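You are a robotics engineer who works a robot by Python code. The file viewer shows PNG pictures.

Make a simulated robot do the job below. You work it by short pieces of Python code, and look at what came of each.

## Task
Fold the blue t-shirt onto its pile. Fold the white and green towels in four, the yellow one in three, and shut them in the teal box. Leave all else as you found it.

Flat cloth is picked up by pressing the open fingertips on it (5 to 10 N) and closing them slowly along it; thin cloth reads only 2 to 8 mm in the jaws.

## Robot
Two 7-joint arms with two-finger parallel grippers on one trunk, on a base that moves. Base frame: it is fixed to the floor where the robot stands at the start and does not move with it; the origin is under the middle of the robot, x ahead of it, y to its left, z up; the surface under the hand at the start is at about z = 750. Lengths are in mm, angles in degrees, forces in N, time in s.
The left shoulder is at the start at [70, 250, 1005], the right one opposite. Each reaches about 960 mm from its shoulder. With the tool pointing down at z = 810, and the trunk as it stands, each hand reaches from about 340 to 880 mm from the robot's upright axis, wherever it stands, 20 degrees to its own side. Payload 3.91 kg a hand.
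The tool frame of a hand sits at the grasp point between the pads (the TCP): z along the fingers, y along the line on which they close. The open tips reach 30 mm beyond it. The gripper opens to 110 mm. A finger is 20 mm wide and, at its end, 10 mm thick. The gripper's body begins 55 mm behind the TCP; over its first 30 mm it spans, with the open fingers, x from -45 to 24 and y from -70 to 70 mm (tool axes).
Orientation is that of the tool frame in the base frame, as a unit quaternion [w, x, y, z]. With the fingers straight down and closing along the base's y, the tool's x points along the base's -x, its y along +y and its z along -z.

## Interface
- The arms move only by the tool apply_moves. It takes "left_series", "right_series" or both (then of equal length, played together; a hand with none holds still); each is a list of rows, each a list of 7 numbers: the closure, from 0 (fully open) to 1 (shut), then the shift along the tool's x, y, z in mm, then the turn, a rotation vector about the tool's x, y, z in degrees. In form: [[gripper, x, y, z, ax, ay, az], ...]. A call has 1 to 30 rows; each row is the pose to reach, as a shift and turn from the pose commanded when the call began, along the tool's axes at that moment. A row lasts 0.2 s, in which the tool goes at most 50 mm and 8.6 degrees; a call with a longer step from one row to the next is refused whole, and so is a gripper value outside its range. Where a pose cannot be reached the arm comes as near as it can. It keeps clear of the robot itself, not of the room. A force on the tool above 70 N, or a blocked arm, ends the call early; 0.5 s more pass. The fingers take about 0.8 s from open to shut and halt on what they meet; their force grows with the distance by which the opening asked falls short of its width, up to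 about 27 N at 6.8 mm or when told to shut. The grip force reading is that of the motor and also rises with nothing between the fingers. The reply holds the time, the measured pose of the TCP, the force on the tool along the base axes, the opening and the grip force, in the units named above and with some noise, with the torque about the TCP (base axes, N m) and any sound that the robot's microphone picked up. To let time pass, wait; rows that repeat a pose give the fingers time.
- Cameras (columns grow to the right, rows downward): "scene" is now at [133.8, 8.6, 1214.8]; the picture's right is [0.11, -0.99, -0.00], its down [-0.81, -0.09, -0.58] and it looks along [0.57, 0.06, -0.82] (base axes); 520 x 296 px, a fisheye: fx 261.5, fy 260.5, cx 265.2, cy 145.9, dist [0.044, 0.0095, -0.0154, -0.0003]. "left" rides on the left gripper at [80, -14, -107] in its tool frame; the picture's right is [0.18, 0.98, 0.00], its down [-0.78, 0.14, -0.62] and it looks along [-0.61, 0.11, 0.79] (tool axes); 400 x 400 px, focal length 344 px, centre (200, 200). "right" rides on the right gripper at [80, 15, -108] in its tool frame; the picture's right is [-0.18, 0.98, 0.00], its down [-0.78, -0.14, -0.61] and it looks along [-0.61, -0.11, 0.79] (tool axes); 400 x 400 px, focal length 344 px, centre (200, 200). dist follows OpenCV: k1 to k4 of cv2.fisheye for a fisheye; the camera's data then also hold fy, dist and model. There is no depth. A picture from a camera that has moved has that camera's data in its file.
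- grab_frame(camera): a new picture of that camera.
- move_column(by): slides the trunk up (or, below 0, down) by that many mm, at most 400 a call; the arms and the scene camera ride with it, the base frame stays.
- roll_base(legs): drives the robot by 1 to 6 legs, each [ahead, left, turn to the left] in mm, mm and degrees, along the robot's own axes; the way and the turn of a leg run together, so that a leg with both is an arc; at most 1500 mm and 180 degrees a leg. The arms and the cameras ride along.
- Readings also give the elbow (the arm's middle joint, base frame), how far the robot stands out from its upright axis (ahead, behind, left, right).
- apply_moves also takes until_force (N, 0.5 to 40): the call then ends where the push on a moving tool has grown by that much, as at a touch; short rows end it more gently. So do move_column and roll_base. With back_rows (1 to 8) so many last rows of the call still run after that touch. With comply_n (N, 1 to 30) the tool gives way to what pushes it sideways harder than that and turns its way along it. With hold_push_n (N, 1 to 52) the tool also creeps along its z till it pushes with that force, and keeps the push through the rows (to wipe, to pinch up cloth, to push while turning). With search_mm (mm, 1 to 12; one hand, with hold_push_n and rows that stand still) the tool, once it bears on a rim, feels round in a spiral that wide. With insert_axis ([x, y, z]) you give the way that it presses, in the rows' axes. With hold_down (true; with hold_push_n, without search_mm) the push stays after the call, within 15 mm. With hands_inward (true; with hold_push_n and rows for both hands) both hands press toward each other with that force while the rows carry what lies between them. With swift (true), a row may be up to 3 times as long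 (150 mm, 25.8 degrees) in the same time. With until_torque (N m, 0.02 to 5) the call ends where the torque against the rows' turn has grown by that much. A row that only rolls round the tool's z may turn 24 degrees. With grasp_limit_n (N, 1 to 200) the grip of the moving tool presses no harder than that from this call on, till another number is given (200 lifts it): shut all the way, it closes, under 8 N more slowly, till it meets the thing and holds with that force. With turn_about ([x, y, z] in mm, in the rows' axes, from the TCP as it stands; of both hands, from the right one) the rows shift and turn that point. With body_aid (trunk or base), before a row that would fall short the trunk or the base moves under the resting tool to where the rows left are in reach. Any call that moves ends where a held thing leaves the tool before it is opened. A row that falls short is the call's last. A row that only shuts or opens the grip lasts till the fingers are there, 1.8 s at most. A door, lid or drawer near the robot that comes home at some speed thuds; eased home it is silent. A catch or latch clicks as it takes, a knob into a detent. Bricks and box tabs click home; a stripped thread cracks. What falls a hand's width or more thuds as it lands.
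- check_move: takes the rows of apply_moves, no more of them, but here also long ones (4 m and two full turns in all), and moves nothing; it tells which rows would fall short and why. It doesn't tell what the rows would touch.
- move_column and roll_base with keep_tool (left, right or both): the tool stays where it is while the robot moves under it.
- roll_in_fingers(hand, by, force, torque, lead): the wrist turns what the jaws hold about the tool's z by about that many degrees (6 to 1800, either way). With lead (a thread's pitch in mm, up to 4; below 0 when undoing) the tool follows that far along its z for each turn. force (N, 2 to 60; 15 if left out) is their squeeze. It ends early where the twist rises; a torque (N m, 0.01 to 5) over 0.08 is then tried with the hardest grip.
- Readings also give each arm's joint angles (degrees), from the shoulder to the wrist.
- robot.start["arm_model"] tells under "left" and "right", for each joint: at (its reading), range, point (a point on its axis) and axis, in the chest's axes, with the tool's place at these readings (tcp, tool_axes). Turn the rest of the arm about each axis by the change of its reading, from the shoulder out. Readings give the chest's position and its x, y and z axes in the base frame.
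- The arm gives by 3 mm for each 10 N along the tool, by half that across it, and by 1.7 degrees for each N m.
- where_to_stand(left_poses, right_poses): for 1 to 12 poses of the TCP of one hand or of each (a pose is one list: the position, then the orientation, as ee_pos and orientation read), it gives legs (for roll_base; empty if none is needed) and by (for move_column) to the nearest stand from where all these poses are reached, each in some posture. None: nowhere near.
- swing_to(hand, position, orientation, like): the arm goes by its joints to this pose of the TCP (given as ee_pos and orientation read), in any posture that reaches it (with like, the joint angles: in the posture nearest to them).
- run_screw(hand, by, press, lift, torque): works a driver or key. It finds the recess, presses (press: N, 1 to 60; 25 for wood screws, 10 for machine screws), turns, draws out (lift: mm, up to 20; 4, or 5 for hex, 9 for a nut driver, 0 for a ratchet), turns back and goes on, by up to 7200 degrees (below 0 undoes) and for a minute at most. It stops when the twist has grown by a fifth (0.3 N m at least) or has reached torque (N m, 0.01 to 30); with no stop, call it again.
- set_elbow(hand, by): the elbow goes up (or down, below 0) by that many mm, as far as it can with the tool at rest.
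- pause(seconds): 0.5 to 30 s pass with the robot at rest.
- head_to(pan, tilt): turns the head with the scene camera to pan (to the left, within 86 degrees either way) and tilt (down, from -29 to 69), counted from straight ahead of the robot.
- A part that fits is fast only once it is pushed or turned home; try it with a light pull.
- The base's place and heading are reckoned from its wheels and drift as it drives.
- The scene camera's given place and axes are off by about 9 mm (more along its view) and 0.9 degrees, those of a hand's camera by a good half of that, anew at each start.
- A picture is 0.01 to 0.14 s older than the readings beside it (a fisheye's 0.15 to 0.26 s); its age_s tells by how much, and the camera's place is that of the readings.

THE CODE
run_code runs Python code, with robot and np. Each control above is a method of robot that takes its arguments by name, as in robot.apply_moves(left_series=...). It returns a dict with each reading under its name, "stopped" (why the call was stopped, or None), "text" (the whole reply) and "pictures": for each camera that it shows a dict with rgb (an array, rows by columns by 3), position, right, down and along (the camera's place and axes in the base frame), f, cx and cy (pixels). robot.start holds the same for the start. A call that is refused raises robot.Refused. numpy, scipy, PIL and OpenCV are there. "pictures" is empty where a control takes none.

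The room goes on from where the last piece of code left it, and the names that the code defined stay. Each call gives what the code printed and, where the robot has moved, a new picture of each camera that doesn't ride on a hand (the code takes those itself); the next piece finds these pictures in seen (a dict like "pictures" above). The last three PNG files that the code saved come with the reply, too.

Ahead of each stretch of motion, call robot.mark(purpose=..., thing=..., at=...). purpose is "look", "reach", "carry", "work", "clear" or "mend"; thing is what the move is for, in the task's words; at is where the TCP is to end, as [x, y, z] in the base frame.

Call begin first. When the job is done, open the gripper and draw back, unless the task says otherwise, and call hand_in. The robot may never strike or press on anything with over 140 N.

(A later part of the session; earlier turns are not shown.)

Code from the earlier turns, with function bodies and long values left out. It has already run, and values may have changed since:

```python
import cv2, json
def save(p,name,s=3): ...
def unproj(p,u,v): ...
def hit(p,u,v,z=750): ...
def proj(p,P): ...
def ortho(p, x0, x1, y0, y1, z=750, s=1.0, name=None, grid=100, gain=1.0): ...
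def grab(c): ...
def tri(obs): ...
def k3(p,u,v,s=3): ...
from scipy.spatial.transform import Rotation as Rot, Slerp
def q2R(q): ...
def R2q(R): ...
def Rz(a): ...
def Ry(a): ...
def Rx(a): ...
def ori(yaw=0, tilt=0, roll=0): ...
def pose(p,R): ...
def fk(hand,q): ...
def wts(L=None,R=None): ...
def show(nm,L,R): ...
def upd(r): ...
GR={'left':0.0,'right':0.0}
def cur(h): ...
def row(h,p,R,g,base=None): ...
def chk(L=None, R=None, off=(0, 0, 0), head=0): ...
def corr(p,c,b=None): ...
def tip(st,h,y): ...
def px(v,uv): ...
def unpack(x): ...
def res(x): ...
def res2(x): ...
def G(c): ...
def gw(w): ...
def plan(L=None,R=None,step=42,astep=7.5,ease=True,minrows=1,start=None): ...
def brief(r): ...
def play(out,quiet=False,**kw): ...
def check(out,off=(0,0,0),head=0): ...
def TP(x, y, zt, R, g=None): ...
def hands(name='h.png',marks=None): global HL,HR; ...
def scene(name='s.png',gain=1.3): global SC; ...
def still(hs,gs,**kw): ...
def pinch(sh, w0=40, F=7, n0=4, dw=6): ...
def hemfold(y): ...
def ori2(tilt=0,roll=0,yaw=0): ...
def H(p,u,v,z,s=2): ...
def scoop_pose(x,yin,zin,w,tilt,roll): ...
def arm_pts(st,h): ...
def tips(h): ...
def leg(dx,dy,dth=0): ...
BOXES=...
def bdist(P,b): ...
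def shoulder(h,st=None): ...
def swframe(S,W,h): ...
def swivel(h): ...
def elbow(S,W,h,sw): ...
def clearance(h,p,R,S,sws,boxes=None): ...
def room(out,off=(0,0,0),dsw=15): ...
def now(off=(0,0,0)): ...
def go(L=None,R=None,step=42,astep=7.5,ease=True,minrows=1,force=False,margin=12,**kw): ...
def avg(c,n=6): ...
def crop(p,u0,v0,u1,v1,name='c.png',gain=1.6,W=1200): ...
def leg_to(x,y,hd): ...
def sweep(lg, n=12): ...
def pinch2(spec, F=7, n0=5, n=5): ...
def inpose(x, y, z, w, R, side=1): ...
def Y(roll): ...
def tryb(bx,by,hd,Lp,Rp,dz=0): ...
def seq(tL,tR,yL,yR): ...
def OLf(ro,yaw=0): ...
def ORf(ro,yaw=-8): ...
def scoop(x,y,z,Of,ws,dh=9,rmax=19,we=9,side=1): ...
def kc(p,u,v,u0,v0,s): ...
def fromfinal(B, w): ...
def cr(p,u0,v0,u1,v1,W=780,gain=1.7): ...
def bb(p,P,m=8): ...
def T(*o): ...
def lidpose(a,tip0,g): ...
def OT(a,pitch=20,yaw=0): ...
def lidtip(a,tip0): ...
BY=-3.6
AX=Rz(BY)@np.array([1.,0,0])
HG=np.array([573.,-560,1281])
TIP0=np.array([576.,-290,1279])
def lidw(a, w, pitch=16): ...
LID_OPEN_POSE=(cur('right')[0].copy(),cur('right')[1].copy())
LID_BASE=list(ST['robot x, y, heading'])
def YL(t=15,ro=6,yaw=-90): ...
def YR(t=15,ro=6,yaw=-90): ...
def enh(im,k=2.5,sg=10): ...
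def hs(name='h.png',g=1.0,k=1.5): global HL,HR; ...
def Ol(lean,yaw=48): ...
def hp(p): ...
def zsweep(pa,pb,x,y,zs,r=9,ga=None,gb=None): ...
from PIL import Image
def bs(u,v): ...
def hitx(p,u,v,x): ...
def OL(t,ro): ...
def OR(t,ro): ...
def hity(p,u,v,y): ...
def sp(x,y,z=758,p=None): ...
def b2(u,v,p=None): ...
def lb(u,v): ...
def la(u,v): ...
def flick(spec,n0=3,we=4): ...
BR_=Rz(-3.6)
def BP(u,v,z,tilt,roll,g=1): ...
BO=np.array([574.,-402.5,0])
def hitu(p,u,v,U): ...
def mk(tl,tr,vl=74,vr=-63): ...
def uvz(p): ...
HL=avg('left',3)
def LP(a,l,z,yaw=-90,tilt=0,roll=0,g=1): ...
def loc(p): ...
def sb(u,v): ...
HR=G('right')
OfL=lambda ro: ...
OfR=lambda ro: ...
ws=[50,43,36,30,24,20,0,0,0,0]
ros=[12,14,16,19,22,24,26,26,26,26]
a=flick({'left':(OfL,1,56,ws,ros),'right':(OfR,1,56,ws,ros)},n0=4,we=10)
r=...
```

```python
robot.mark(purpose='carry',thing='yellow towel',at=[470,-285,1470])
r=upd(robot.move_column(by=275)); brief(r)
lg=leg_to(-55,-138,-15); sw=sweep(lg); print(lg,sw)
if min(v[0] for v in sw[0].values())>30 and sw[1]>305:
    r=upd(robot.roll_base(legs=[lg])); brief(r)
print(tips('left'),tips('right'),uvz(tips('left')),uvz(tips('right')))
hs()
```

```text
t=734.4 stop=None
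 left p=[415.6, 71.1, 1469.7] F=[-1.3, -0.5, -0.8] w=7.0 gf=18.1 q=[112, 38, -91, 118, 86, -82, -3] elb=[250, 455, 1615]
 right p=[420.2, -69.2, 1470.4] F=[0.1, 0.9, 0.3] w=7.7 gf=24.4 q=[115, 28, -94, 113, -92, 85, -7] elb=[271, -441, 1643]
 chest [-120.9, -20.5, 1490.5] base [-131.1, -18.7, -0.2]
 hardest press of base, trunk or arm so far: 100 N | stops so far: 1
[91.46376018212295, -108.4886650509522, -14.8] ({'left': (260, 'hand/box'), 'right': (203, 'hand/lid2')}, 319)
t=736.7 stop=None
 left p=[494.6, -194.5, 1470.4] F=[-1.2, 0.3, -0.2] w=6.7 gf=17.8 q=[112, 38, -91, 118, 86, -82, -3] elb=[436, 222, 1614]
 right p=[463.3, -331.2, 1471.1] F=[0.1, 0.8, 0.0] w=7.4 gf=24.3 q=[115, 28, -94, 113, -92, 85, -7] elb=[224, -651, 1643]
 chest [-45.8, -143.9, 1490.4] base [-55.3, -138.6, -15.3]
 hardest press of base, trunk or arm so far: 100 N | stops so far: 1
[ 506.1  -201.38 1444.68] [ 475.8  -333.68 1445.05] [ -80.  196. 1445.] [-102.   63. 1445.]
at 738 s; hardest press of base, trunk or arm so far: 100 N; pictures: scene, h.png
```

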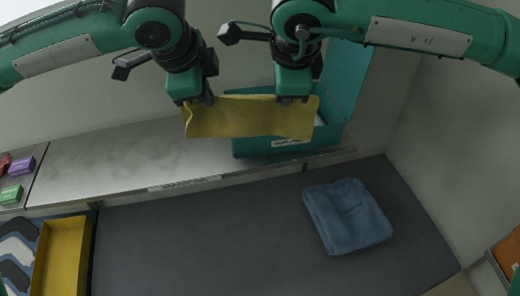

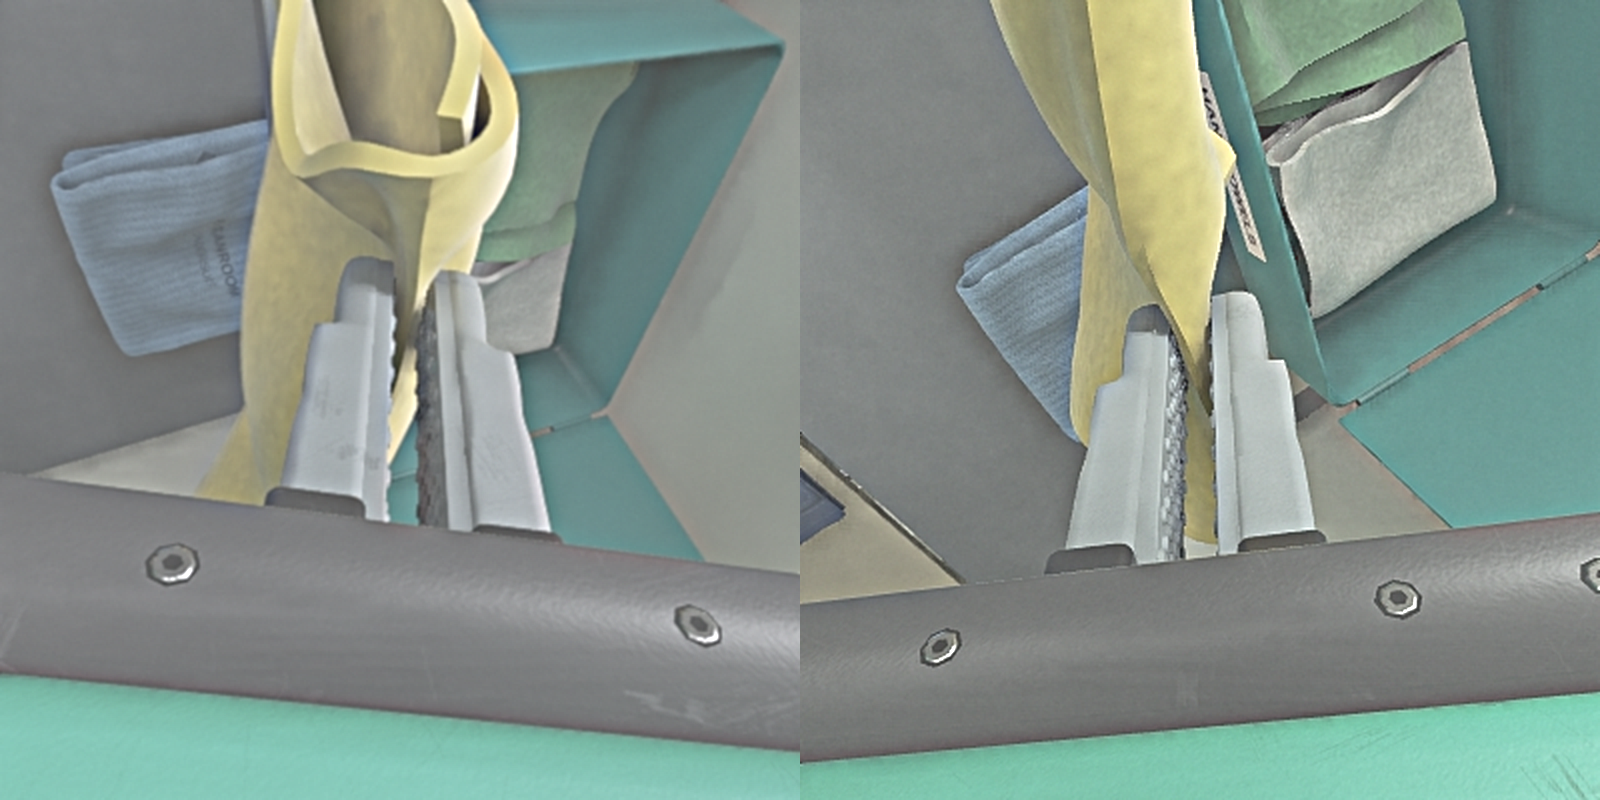

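```python
for p,u,v,n in [(HL,783/2,45/2,'far-left'),(HL,610/2,410/2,'far-right'),(HL,515/2,73/2,'left rim'),(HR,535/2,403/2,'near-right'),(HR,422/2,0,'near rim'),(HR,798/2,243/2,'right rim')]:
    q=hit(p,u,v,1283); print(n,np.round(q),uvz(np.array(q)))
def drawbox(p,W=800,k=1.3):
    im=np.ascontiguousarray(enh(cr(p,0,0,p['rgb'].shape[1],p['rgb'].shape[0],W,1.0),k)); s=W/p['rgb'].shape[1]
    C=[(0,156),(214,156),(214,-147),(0,-147),(0,156)]
    for (a,b),(c,d) in zip(C[:-1],C[1:]):
        P=np.array([BO+BR_@np.array([a+(c-a)*t,b+(d-b)*t,1283]) for t in np.linspace(0,1,25)])
        for q in proj(p,P): 
            if np.all(np.abs(q)<2000): cv2.circle(im,(int((q[0]+.5)*s),int((q[1]+.5)*s)),2,(255,0,0),-1)
    return im
Image.fromarray(np.hstack([drawbox(HL),drawbox(HR)])).save('h.png')
SC=avg('scene',3); Image.fromarray(drawbox(SC,1560)).save('s.png')
```

```text
far-left [ 799. -260. 1283.] [ 215.  157. 1283.]
far-right [ 794. -581. 1283.] [ 231. -164. 1283.]
left rim [ 634. -247. 1283.] [  50.  159. 1283.]
near-right [ 567. -549. 1283.] [   2. -147. 1283.]
near rim [ 581. -314. 1283.] [   1.   89. 1283.]
right rim [ 784. -568. 1283.] [ 220. -152. 1283.]
at 738 s; hardest press of base, trunk or arm so far: 100 N; pictures: h.png, s.png
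```

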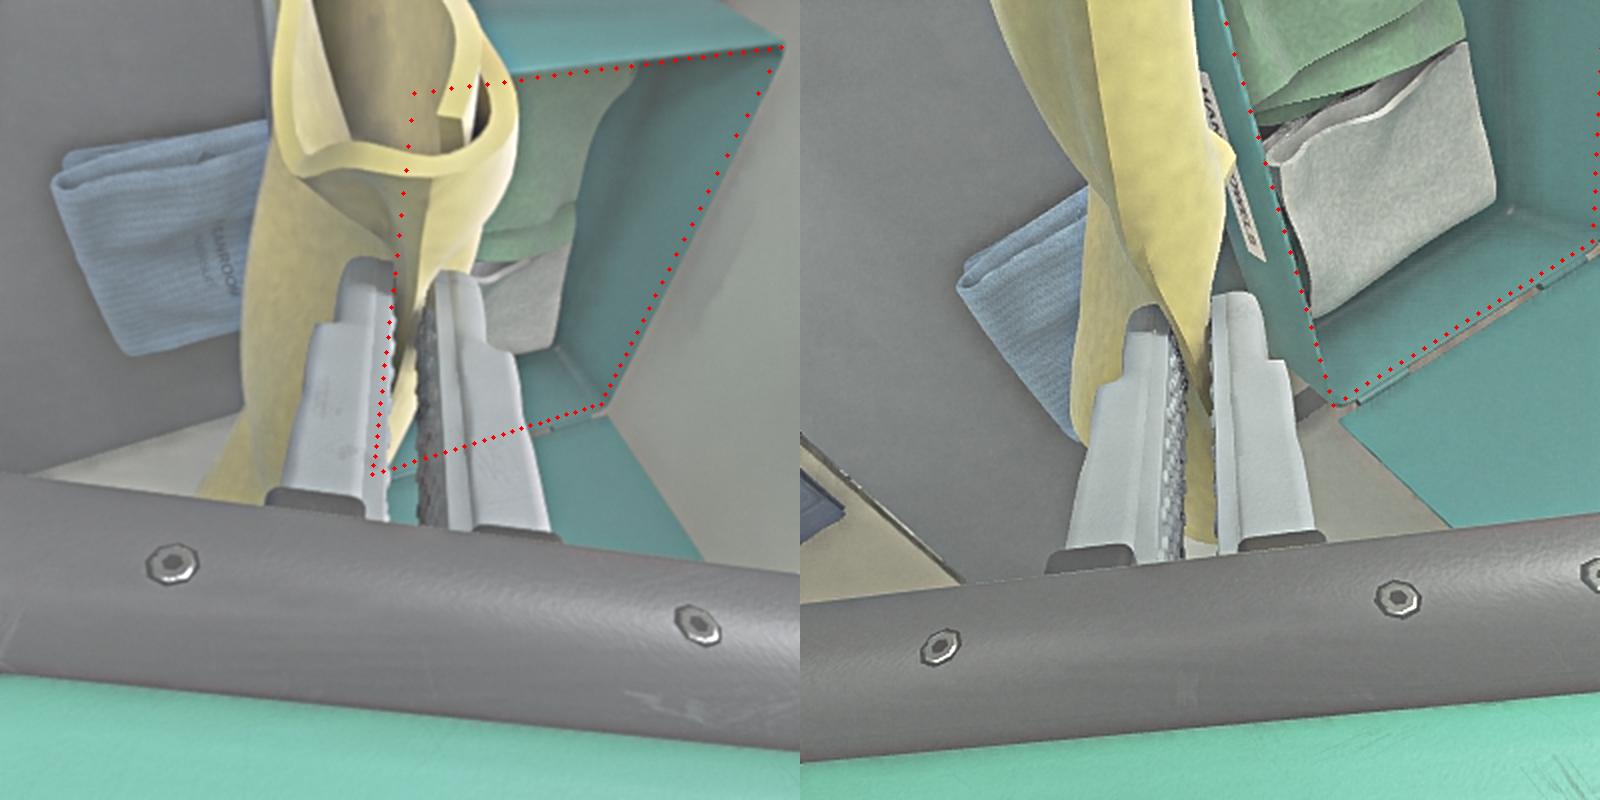

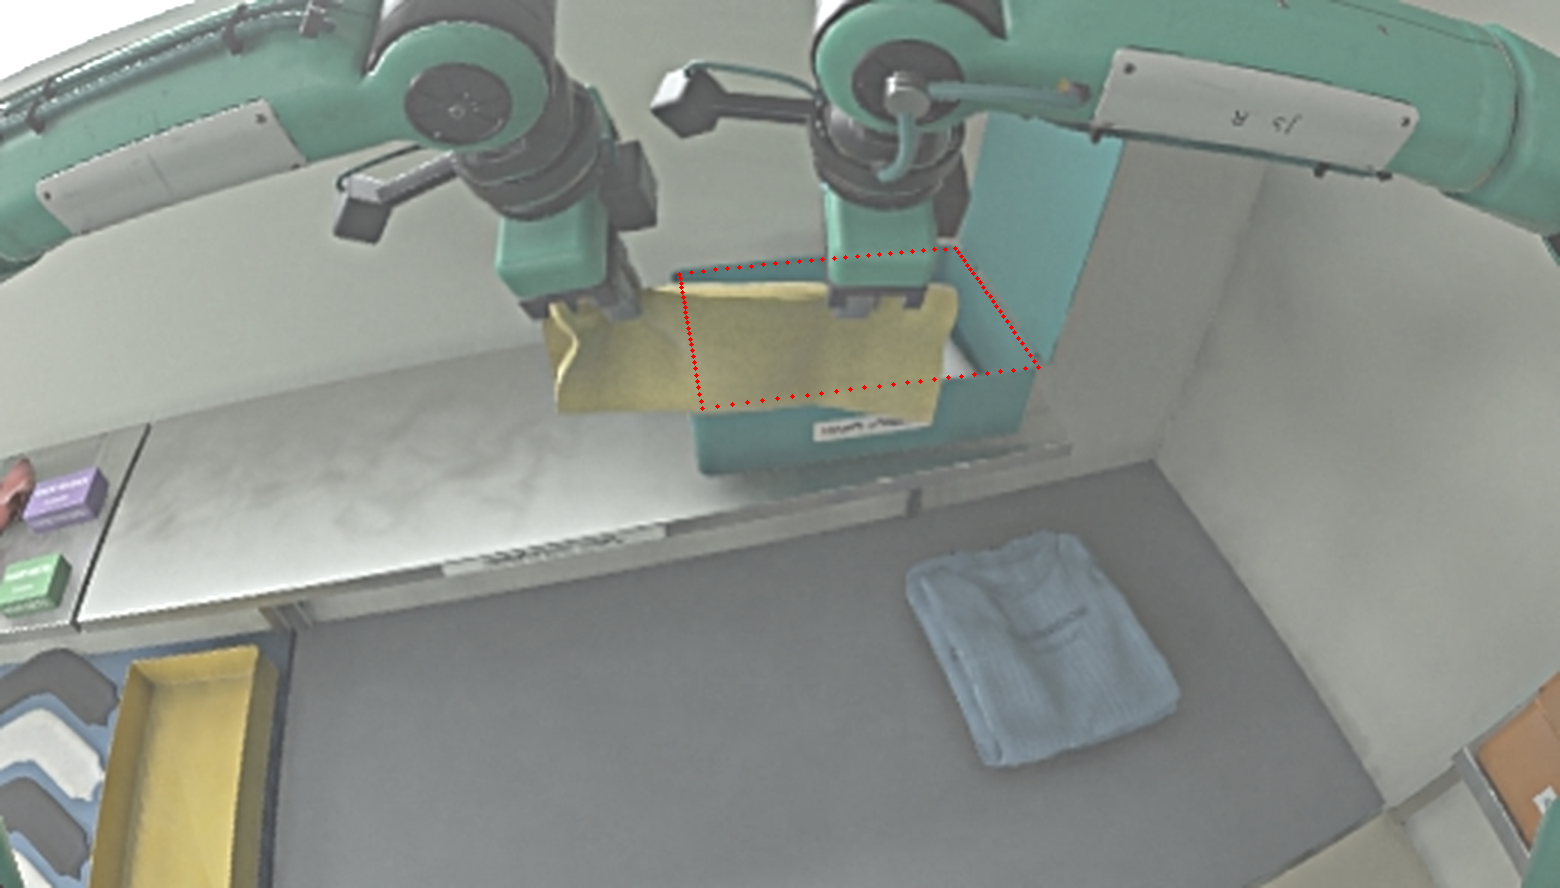

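```python
BOXSOLID=BOXES.pop('box')
Lp=[BP(40,125,1425,10,28),BP(135,82,1385,12,30),BP(152,81,1335,12,30)]
Rp=[BP(32,-12,1425,0,28),BP(135,-55,1385,1,30),BP(152,-56,1335,1,30)]
out=plan(Lp,Rp,35); print(check(out)); print(room(out))
L2=[BP(152,81,1305,12,30),BP(130,81,1278,12,26),BP(105,81,1257,12,20),BP(83,81,1246,12,15),BP(50,81,1246,12,8)]
R2=[BP(152,-56,1305,1,30),BP(130,-56,1278,1,26),BP(105,-56,1257,1,20),BP(83,-56,1246,1,15),BP(50,-56,1246,1,8)]
o2=plan(Lp+L2,Rp+R2,45); print(check(o2)); print(room(o2))
```

```text
every row is in reach
{'left': (86, 'hand/wall', 10), 'right': (21, 'fore/lid2', 10)}
every row is in reach
{'left': (86, 'hand/wall', 7), 'right': (21, 'fore/lid2', 7)}
at 738 s; hardest press of base, trunk or arm so far: 100 N; pictures: scene
```

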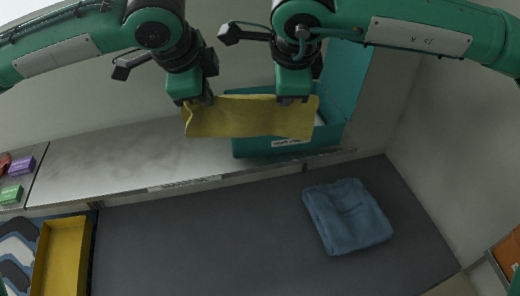

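```python
robot.mark(purpose='carry',thing='yellow towel',at=[712,-400,1360])
r=go(Lp,Rp,step=35)
print(uvz(tips('left')),uvz(tips('right')))
hs(); SC=avg('scene',3); Image.fromarray(enh(cr(SC,200,20,420,180,1320,1.1),1.2)).save('s.png')
```

```text
t=741.6 stop=None
 left p=[717.7, -324.3, 1359.0] F=[-1.1, -0.4, -0.5] w=6.7 gf=18.6 q=[97, 15, -97, 72, 73, -67, -13] elb=[479, 62, 1538]
 right p=[708.2, -465.9, 1359.7] F=[-0.1, 1.3, 0.3] w=7.7 gf=24.2 q=[98, 22, -98, 68, -100, 64, -51] elb=[278, -626, 1540]
 chest [-44.4, -143.4, 1490.4] base [-55.4, -138.2, -15.3]
 left joints allow a turn about the tool's z of: [160.0, -230.0] | right joints allow a turn about the tool's z of: [230.0, -120.0] | hardest press of base, trunk or arm so far: 100 N | stops so far: 1
[ 153.   82. 1334.] [ 152.  -55. 1335.]
at 742 s; hardest press of base, trunk or arm so far: 100 N; pictures: scene, h.png, s.png
```

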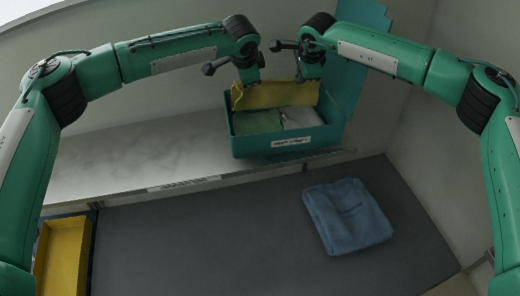

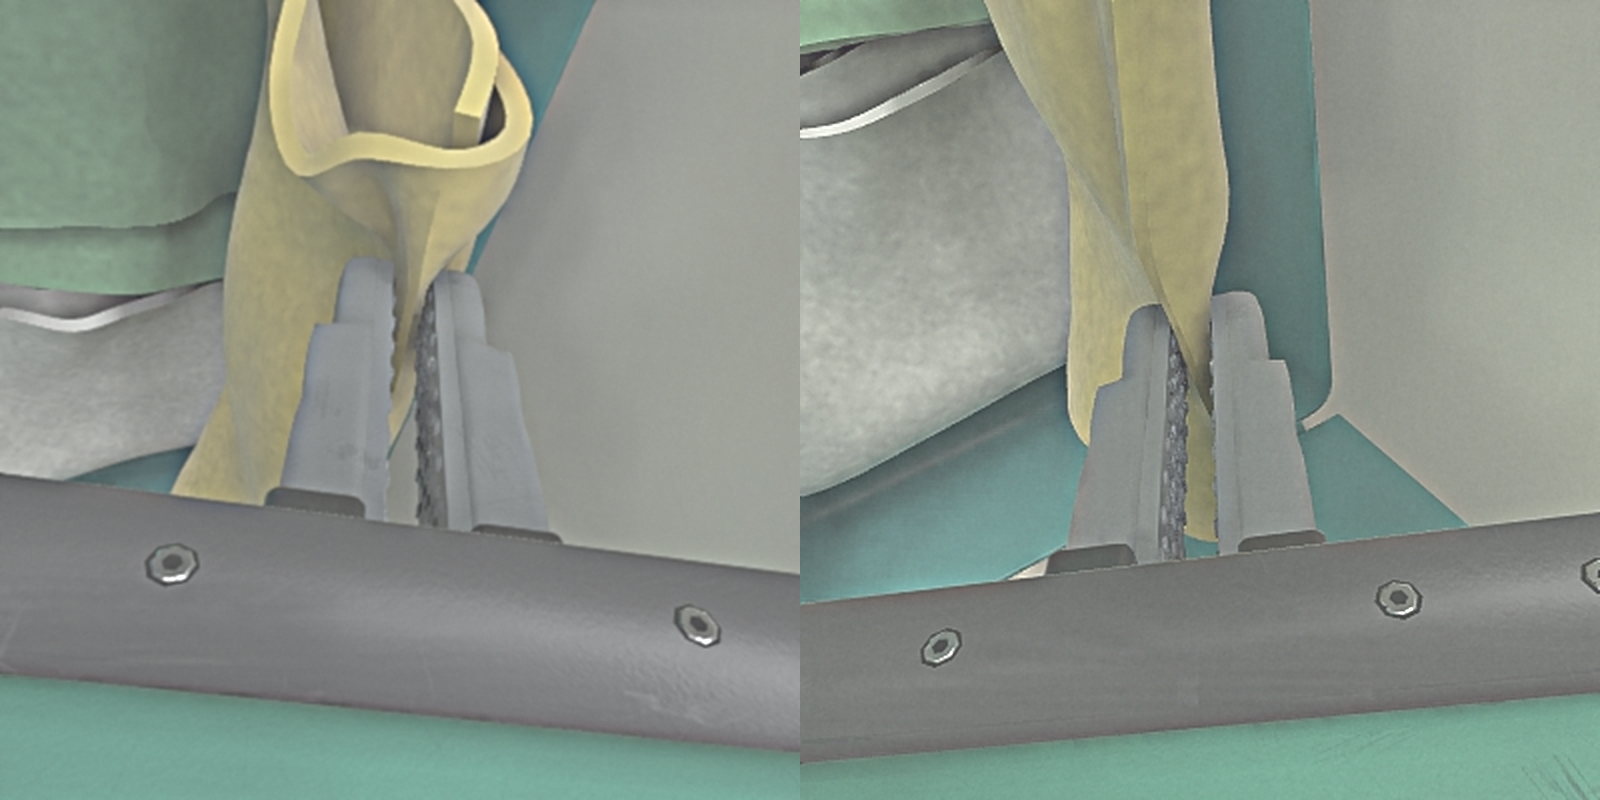

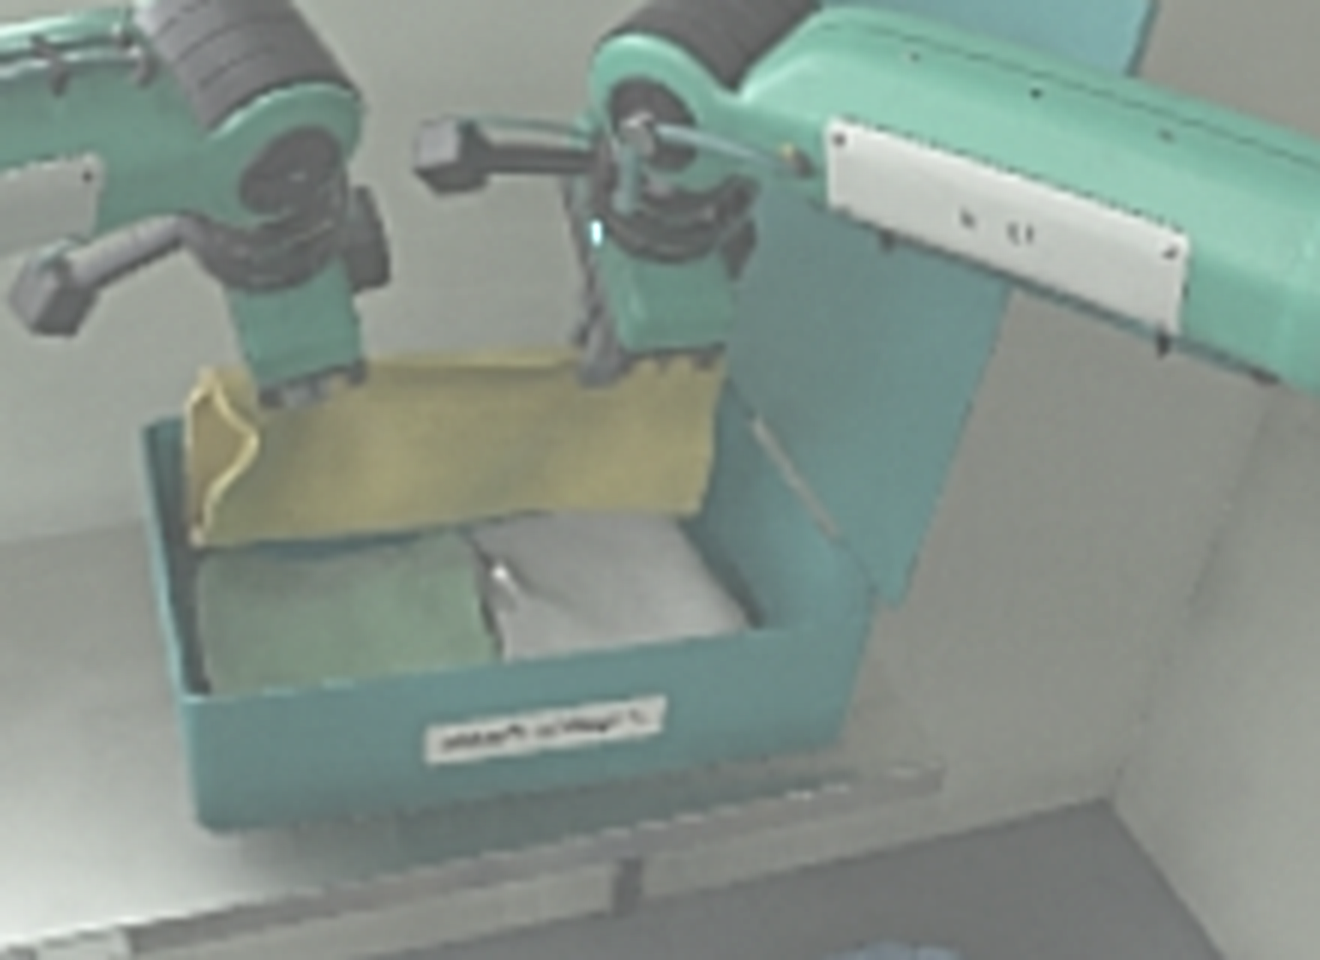

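```python
for u,v in [(197,545),(450,527),(700,515),(205,372),(727,350)]:
    print([uvz(hitu(SC,200+u/6,20+v/6,U)) for U in (140,155,170)])
print('packets far edge', [uvz(np.array(hit(SC,200+u/6-.5,20+v/6-.5,1222))) for u,v in [(205,565),(460,535),(670,515)]])
print(T((SC,200+700/6,20+515/6),(HR,(1075-800)/2,425/2)))
```

```text
[array([ 140.,  145., 1259.]), array([ 155.,  144., 1248.]), array([ 170.,  143., 1237.])]
[array([ 140.,   18., 1252.]), array([ 155.,   14., 1241.]), array([ 170.,   10., 1230.])]
[array([ 140., -118., 1244.]), array([ 155., -125., 1232.]), array([ 170., -132., 1221.])]
[array([ 140.,  135., 1356.]), array([ 155.,  134., 1347.]), array([ 170.,  133., 1338.])]
[array([ 140., -119., 1343.]), array([ 155., -126., 1334.]), array([ 170., -133., 1325.])]
packets far edge [array([ 173.,  140., 1222.]), array([ 173.,    3., 1222.]), array([ 171., -115., 1222.])]
(array([ 696. , -527.8, 1255.5]), [6.0, 6.0])
at 742 s; hardest press of base, trunk or arm so far: 100 N; pictures: none, as the robot has not moved
```

```python
robot.mark(purpose='carry',thing='yellow towel',at=[648,-398,1272])
W=[(159,1314,30),(138,1294,27),(108,1268,21),(81,1244,15)]
r=go([BP(u,80,z,12,ro) for u,z,ro in W],[BP(u,-57,z,1,ro) for u,z,ro in W],step=16)
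print(uvz(tips('left')),uvz(tips('right')))
hs(); SC=avg('scene',3); Image.fromarray(enh(cr(SC,200,20,420,180,1320,1.1),1.2)).save('s.png')
```

```text
t=745.2 stop=None
 left p=[652.0, -321.5, 1272.2] F=[-1.3, -0.1, 0.2] w=6.7 gf=17.9 q=[91, 17, -97, 76, 81, -68, -14] elb=[482, 72, 1495]
 right p=[643.5, -463.3, 1272.6] F=[0.8, 1.1, 0.6] w=7.4 gf=24.1 q=[93, 24, -100, 74, -95, 71, -51] elb=[270, -640, 1508]
 chest [-44.3, -143.5, 1489.9] base [-55.4, -138.2, -15.3]
 left joints allow a turn about the tool's z of: [150.0, -190.0] | right joints allow a turn about the tool's z of: [220.0, -120.0] | hardest press of base, trunk or arm so far: 100 N | stops so far: 1
[  80.   80. 1245.] [  81.  -57. 1245.]
at 745 s; hardest press of base, trunk or arm so far: 100 N; pictures: scene, h.png, s.png
```

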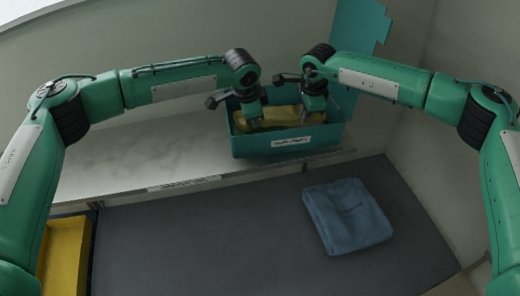

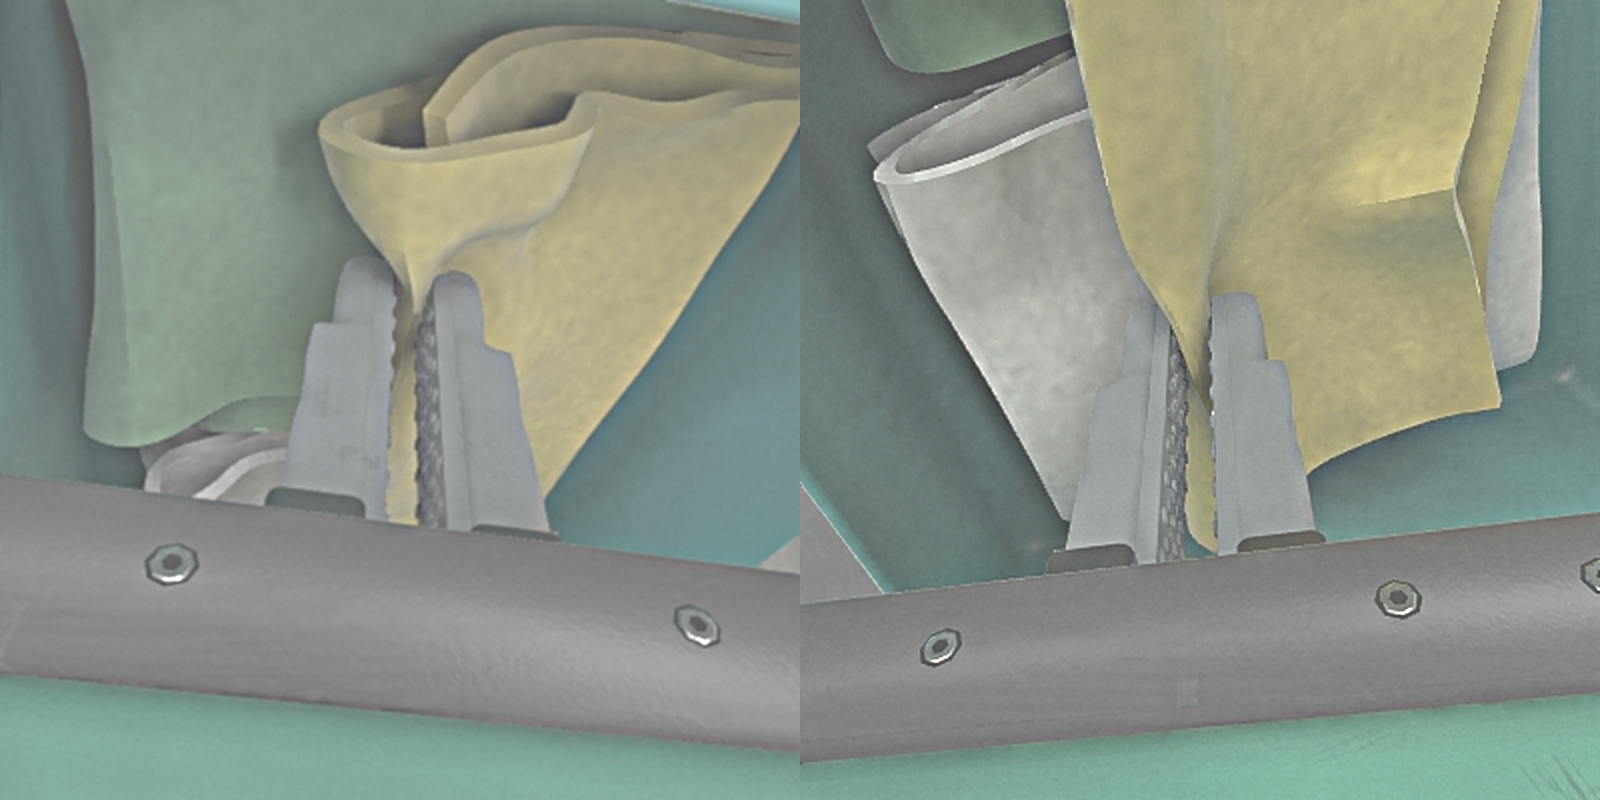

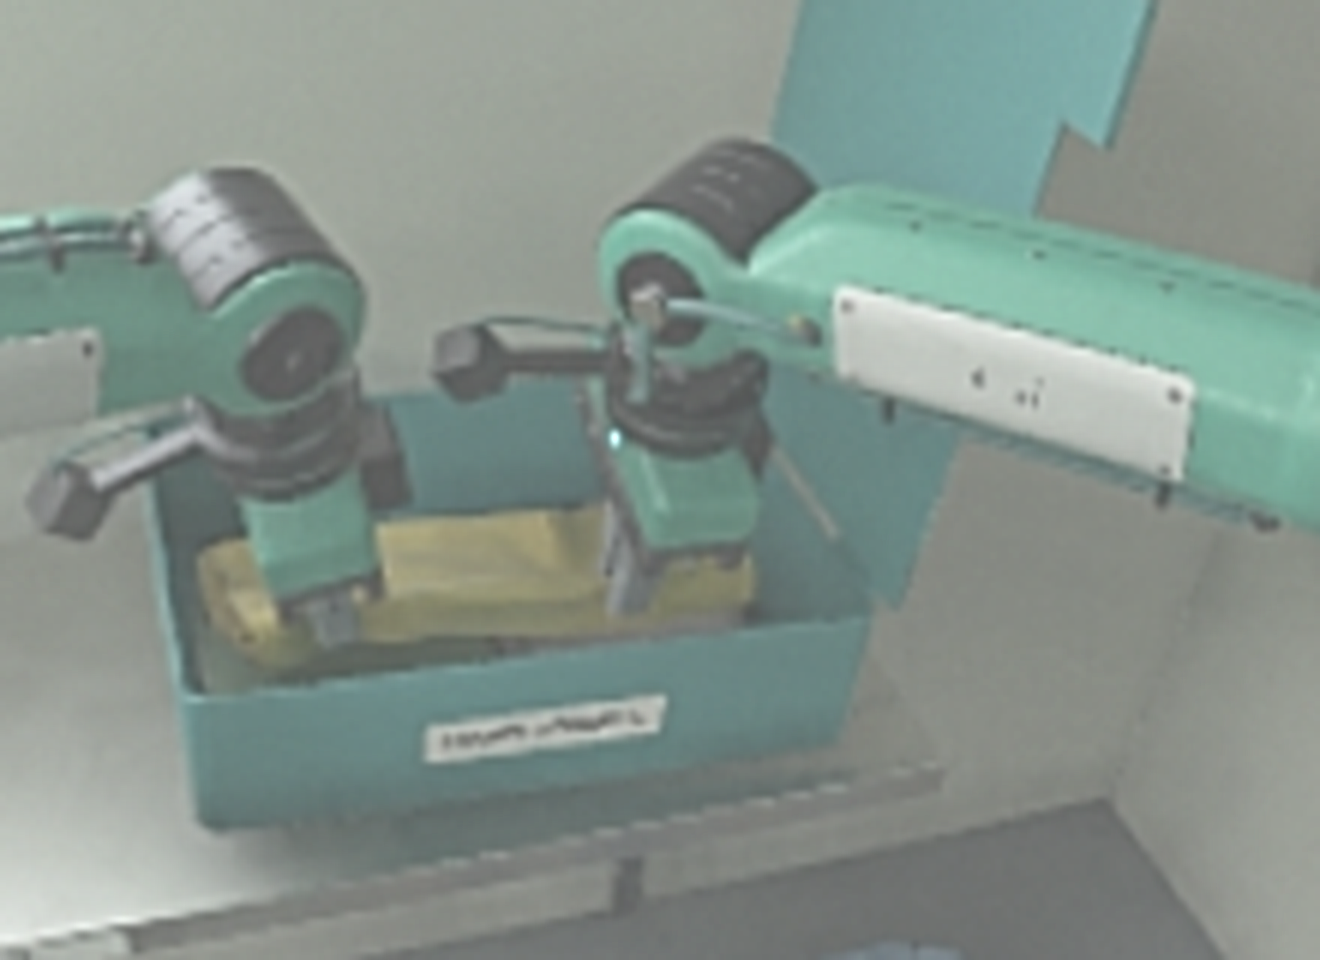

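```python
robot.mark(purpose='clear',thing='yellow towel',at=[625,-396,1385])
W=[(76,1244,14,gw(24)),(64,1246,11,gw(26)),(52,1249,8,gw(26)),(46,1275,8,gw(28)),(50,1355,14,gw(30))]
r=go([BP(u,80,z,12,ro,g) for u,z,ro,g in W[:1]],[BP(u,-57,z,1,ro,g) for u,z,ro,g in W[:1]],minrows=3,quiet=True)
r=go([BP(u,80,z,12,ro,g) for u,z,ro,g in W[1:]],[BP(u,-57,z,1,ro,g) for u,z,ro,g in W[1:]],step=16)
print(uvz(tips('left')),uvz(tips('right')))
hs(); SC=avg('scene',3); Image.fromarray(enh(cr(SC,200,0,420,180,1320,1.1),1.2)).save('s.png')
```

```text
t=748.7 stop=None
 left p=[623.3, -319.6, 1382.9] F=[-1.6, 0.0, -0.2] w=29.8 gf=0.1 q=[99, 18, -92, 81, 88, -77, -13] elb=[478, 81, 1550]
 right p=[613.1, -461.0, 1383.4] F=[0.3, 1.0, 0.6] w=30.0 gf=0.0 q=[102, 27, -97, 79, -89, 80, -50] elb=[251, -654, 1565]
 chest [-44.8, -143.5, 1489.7] base [-55.4, -138.2, -15.3]
 left joints allow a turn about the tool's z of: [150.0, -180.0] | right joints allow a turn about the tool's z of: [220.0, -120.0] | hardest press of base, trunk or arm so far: 100 N | stops so far: 1
[  51.   80. 1355.] [  50.  -57. 1355.]
at 749 s; hardest press of base, trunk or arm so far: 100 N; pictures: scene, h.png, s.png
```

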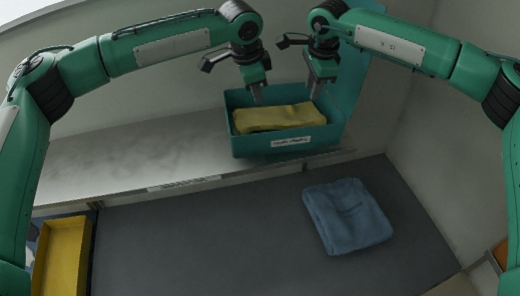

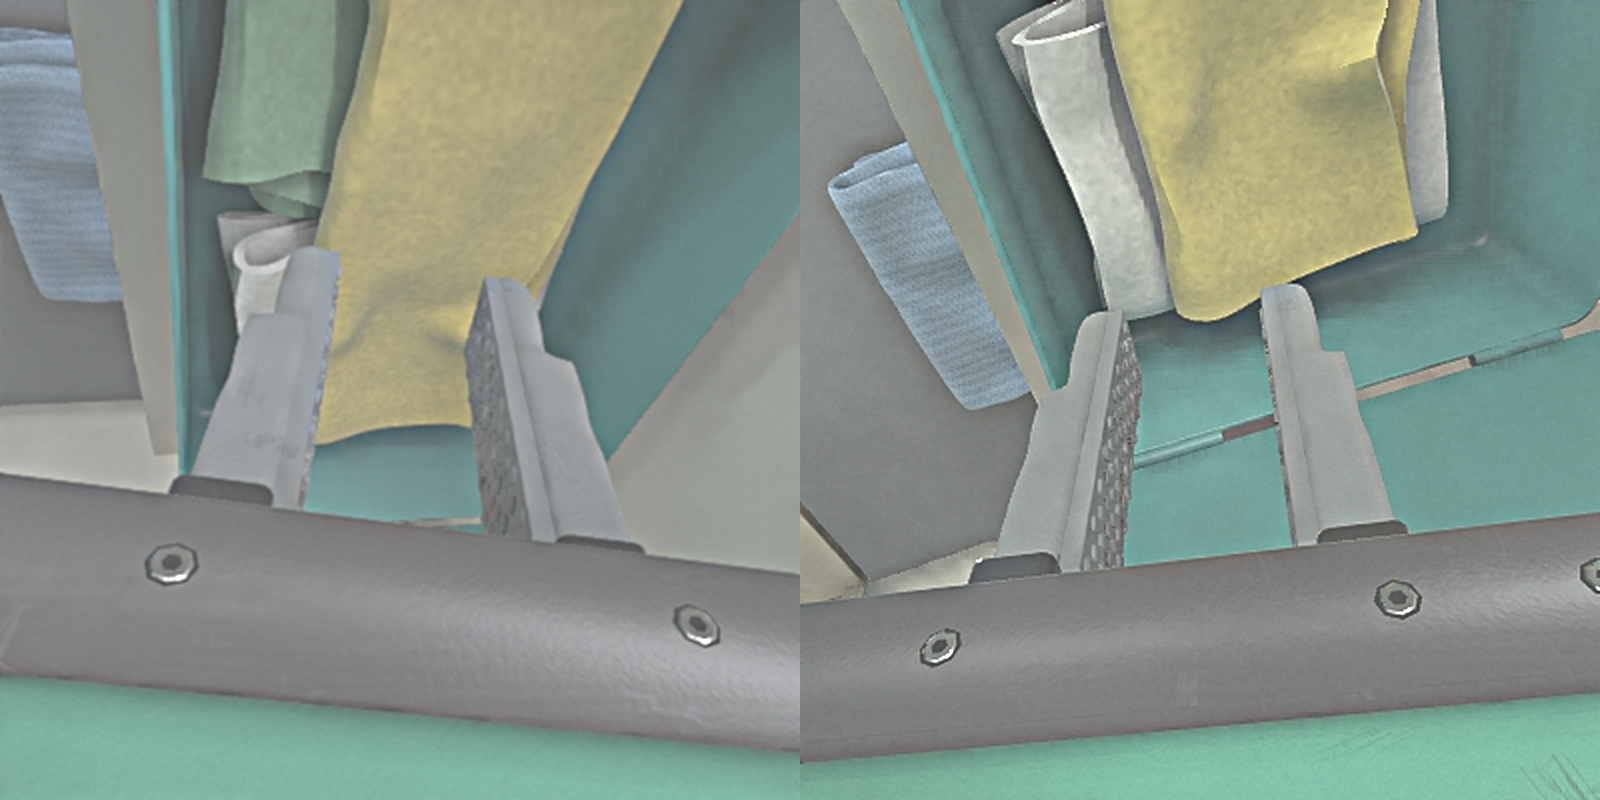

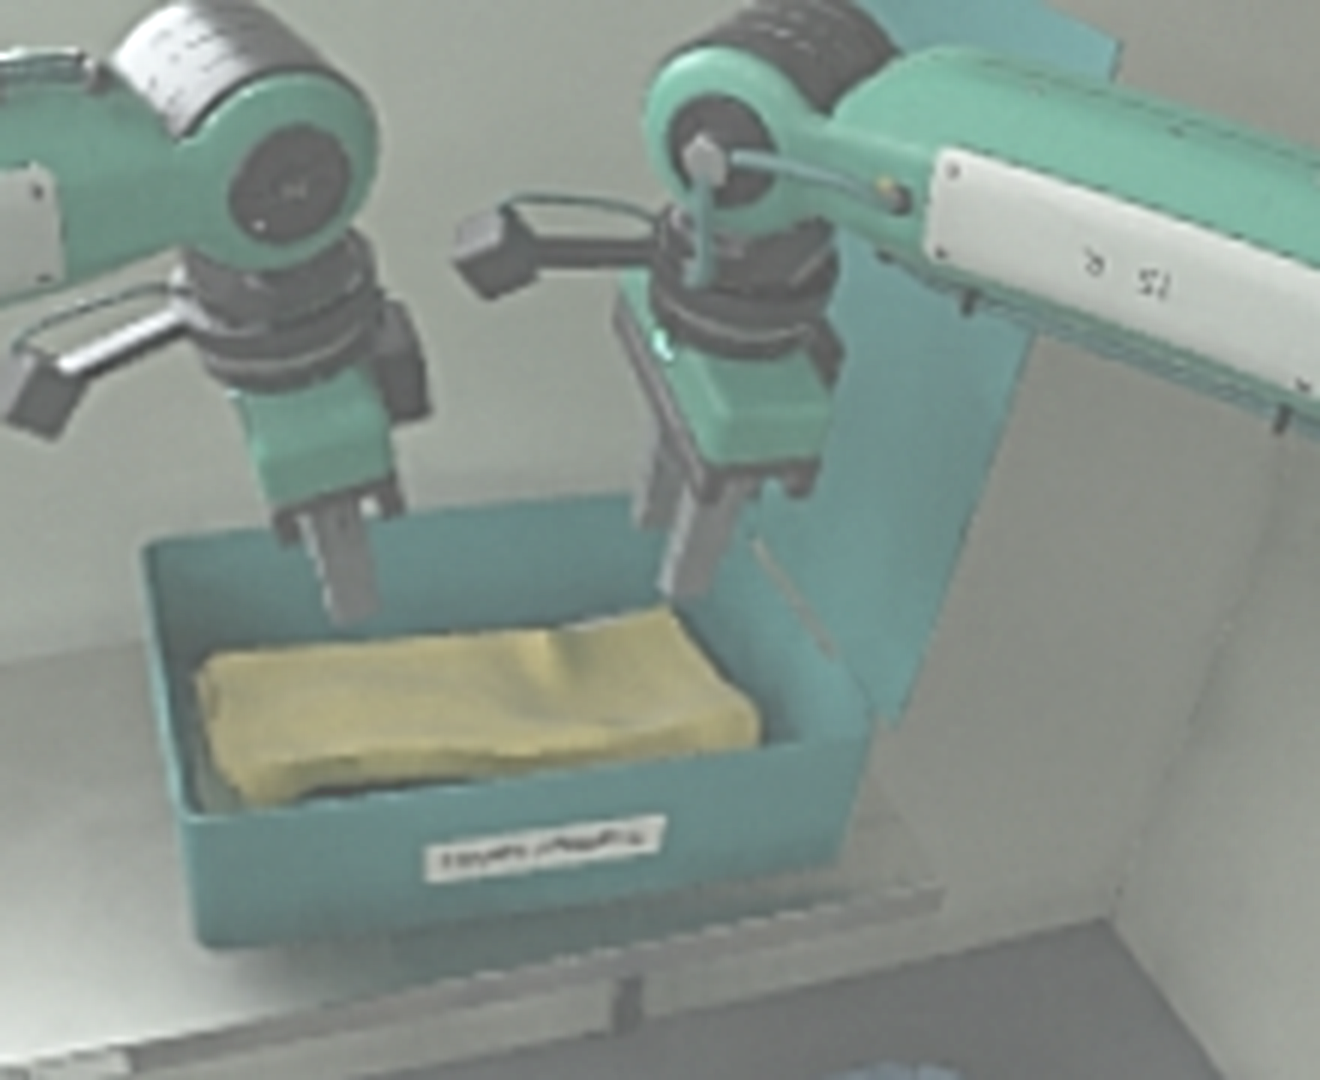

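```python
def S6(u,v): return (SC,200+u/6,v/6)
for n,a,b in [('wrinkle',S6(540,632),(HR,578/2,60/2)),('far-right',S6(668,608),(HR,617/2,235/2)),('near-right',S6(758,715),(HR,395/2,318/2)),('near-right LR',(HL,322/2,443/2),(HR,395/2,318/2))]:
    q,e=T(a,b); print(n,uvz(q),e)
print(HG,AX,TIP0,BY,LID_BASE)
print(LID_OPEN_POSE)
Image.fromarray(enh(cr(SC,280,0,440,130,1280,1.1),1.2)).save('s.png')
```

```text
wrinkle [ 143.  -34. 1253.] [3.4, 3.4]
far-right [ 161. -109. 1248.] [1.6, 1.6]
near-right [  64. -120. 1248.] [0.0, 0.0]
near-right LR [  65. -112. 1259.] [3.6, 3.6]
[ 573. -560. 1281.] [ 1.   -0.06  0.  ] [ 576. -290. 1279.] -3.6 [-150.6, -52.6, 0.3]
(array([ 527.1, -603. , 1555.9]), array([[-0.26,  0.1 ,  0.96],
       [ 0.16,  0.99, -0.06],
       [-0.95,  0.14, -0.27]]))
at 749 s; hardest press of base, trunk or arm so far: 100 N; pictures: s.png
```

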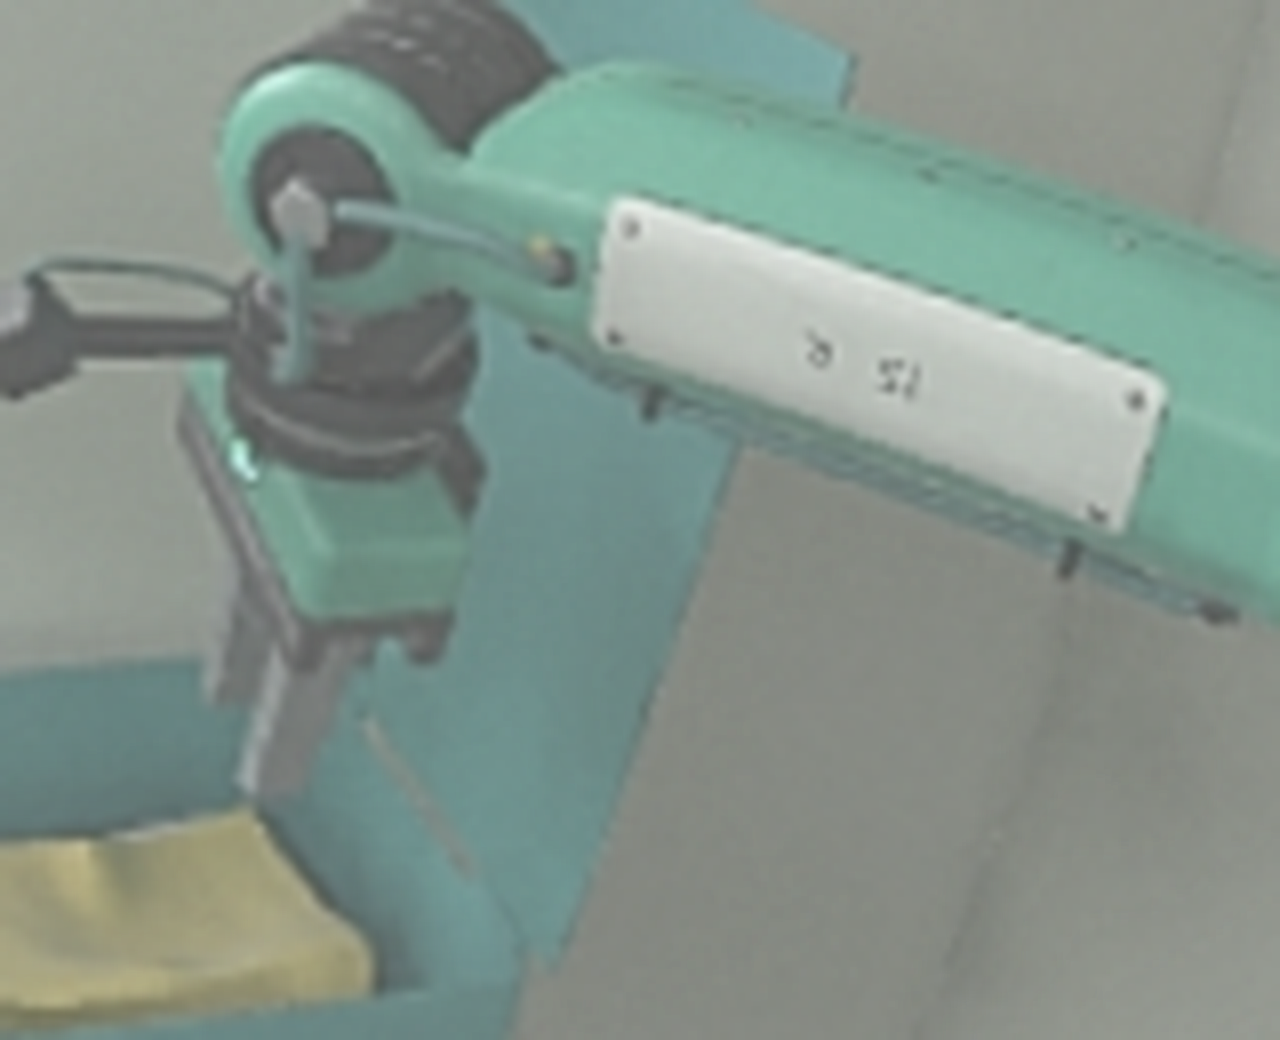

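```python
BOXES['box']=BOXSOLID
R0=cur('right')[1]
for flip in (0,180):
    Q=OT(97,16)@Rz(flip)
    print(flip,np.degrees(Rot.from_matrix(R0.T@Q).magnitude()))
    pre=lidtip(97,TIP0)-Q[:,2]*70
    Rp=[TP(545,-470,1400,Slerp([0,1],Rot.from_matrix([R0,Q]))(0.25).as_matrix(),gw(40)),TP(*pre,Q,gw(50)),TP(*lidtip(97,TIP0),Q,gw(50))]+[TP(*lidtip(a,TIP0),OT(a,26-10*min(a,90)/90)@Rz(flip),gw(22)) for a in (80,60,40,20,0)]
    print(chk(None,Rp))
```

```text
0 98.51273512302632
every row is in reach
180 110.8193672204369
every row is in reach
at 749 s; hardest press of base, trunk or arm so far: 100 N; pictures: scene
```

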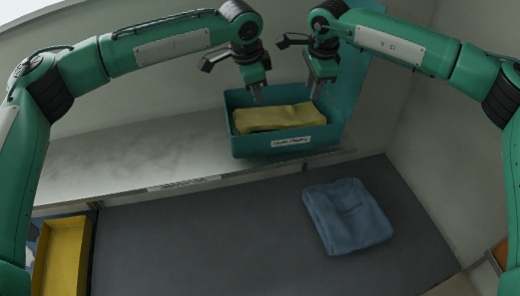

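```python
BOXES['tab']=((532,-625,1510),(565,-578,1590))
Q=OT(97,16); sl=Slerp([0,1],Rot.from_matrix([R0,Q]))
pre=lidtip(97,TIP0)+np.array([0,-3,0])-Q[:,2]*95
Rp=[TP(560,-465,1385,sl(0.2).as_matrix(),gw(36)),TP(495,-510,1475,sl(0.62).as_matrix(),gw(48)),TP(*pre,Q,gw(56))]
Lp=[TP(590,-255,1380,ori(-95,12,18),gw(50)),TP(540,-140,1395,ori(-98,12,22),gw(80)),TP(500,-50,1390,ori(-100,12,24),0.0)]
out=plan(Lp,Rp,40); print(len(out['right']),check(out),room(out)); print(pre)
for e in out['right'][::3]:
    W_=e[0]-e[1][:,2]*190; print(e[0].round(),W_.round(),elbow(shoulder('right'),W_,'right',swivel('right')).round())
```

```text
15 every row is in reach {'left': (137, 'hand/box', 0), 'right': (40, 'fore/tab', 0)}
[ 465.99 -587.21 1575.07]
[ 598. -461. 1388.] [ 547. -448. 1571.] [ 246. -664. 1569.]
[ 535. -461. 1421.] [ 448. -424. 1585.] [ 202. -701. 1585.]
[ 493. -483. 1462.] [ 370. -435. 1599.] [ 151. -733. 1598.]
[ 464. -515. 1509.] [ 310. -472. 1611.] [  81. -763. 1608.]
[ 444. -562. 1561.] [ 267. -539. 1627.] [ -14. -780. 1617.]
at 749 s; hardest press of base, trunk or arm so far: 100 N; pictures: scene
```

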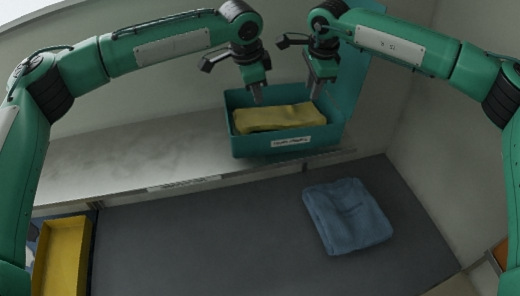

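```python
tgt=np.array([-14,-830,1617.])
for k,v in list(globals().items()):
    if isinstance(v,dict) and 'rgb' in v and 'along' in v:
        d=tgt-np.array(v['position']); ang=np.degrees(np.arccos(d@np.array(v['along'])/np.linalg.norm(d)))
        if ang<75: print(k,np.round(v['position']),np.round(v['along'],2),round(ang),v['rgb'].shape)
import os; print([f for f in os.listdir('.') if f.endswith('.png')])
```

```text
p [ 451. -241. 1575.] [ 0.11 -0.64 -0.76] 67 (400, 400, 3)
S2 [  62. -105. 1273.] [ 0.07 -0.94 -0.34] 46 (296, 520, 3)
HL [ 593. -224. 1461.] [ 0.24 -0.77 -0.59] 75 (400, 400, 3)
S2c [  54. -117. 1270.] [ 0.06 -0.93 -0.37] 48 (296, 520, 3)
SHELF1 [-241.   21. 1618.] [ 0.67 -0.12 -0.73] 73 (296, 520, 3)
L1 [272. 371. 916.] [ 0.16 -0.75 -0.64] 73 (400, 400, 3)
HLw2 [ 679.  441. 1393.] [ 0.19 -0.74 -0.65] 63 (400, 400, 3)
HLg2 [377. 324. 909.] [ 0.11 -0.85 -0.52] 66 (400, 400, 3)
['s3.png', 's5.png', 's6.png', 'a.png', 's4.png', 'o0.png', 'o5.png', 'c.png', 's.png', 'h.png', 'scene.png', 's2.png', 's1.png', 'o1.png', 'left.png', 'o.png', 'b.png', 'right.png']
at 749 s; hardest press of base, trunk or arm so far: 100 N; pictures: none, as the robot has not moved
```

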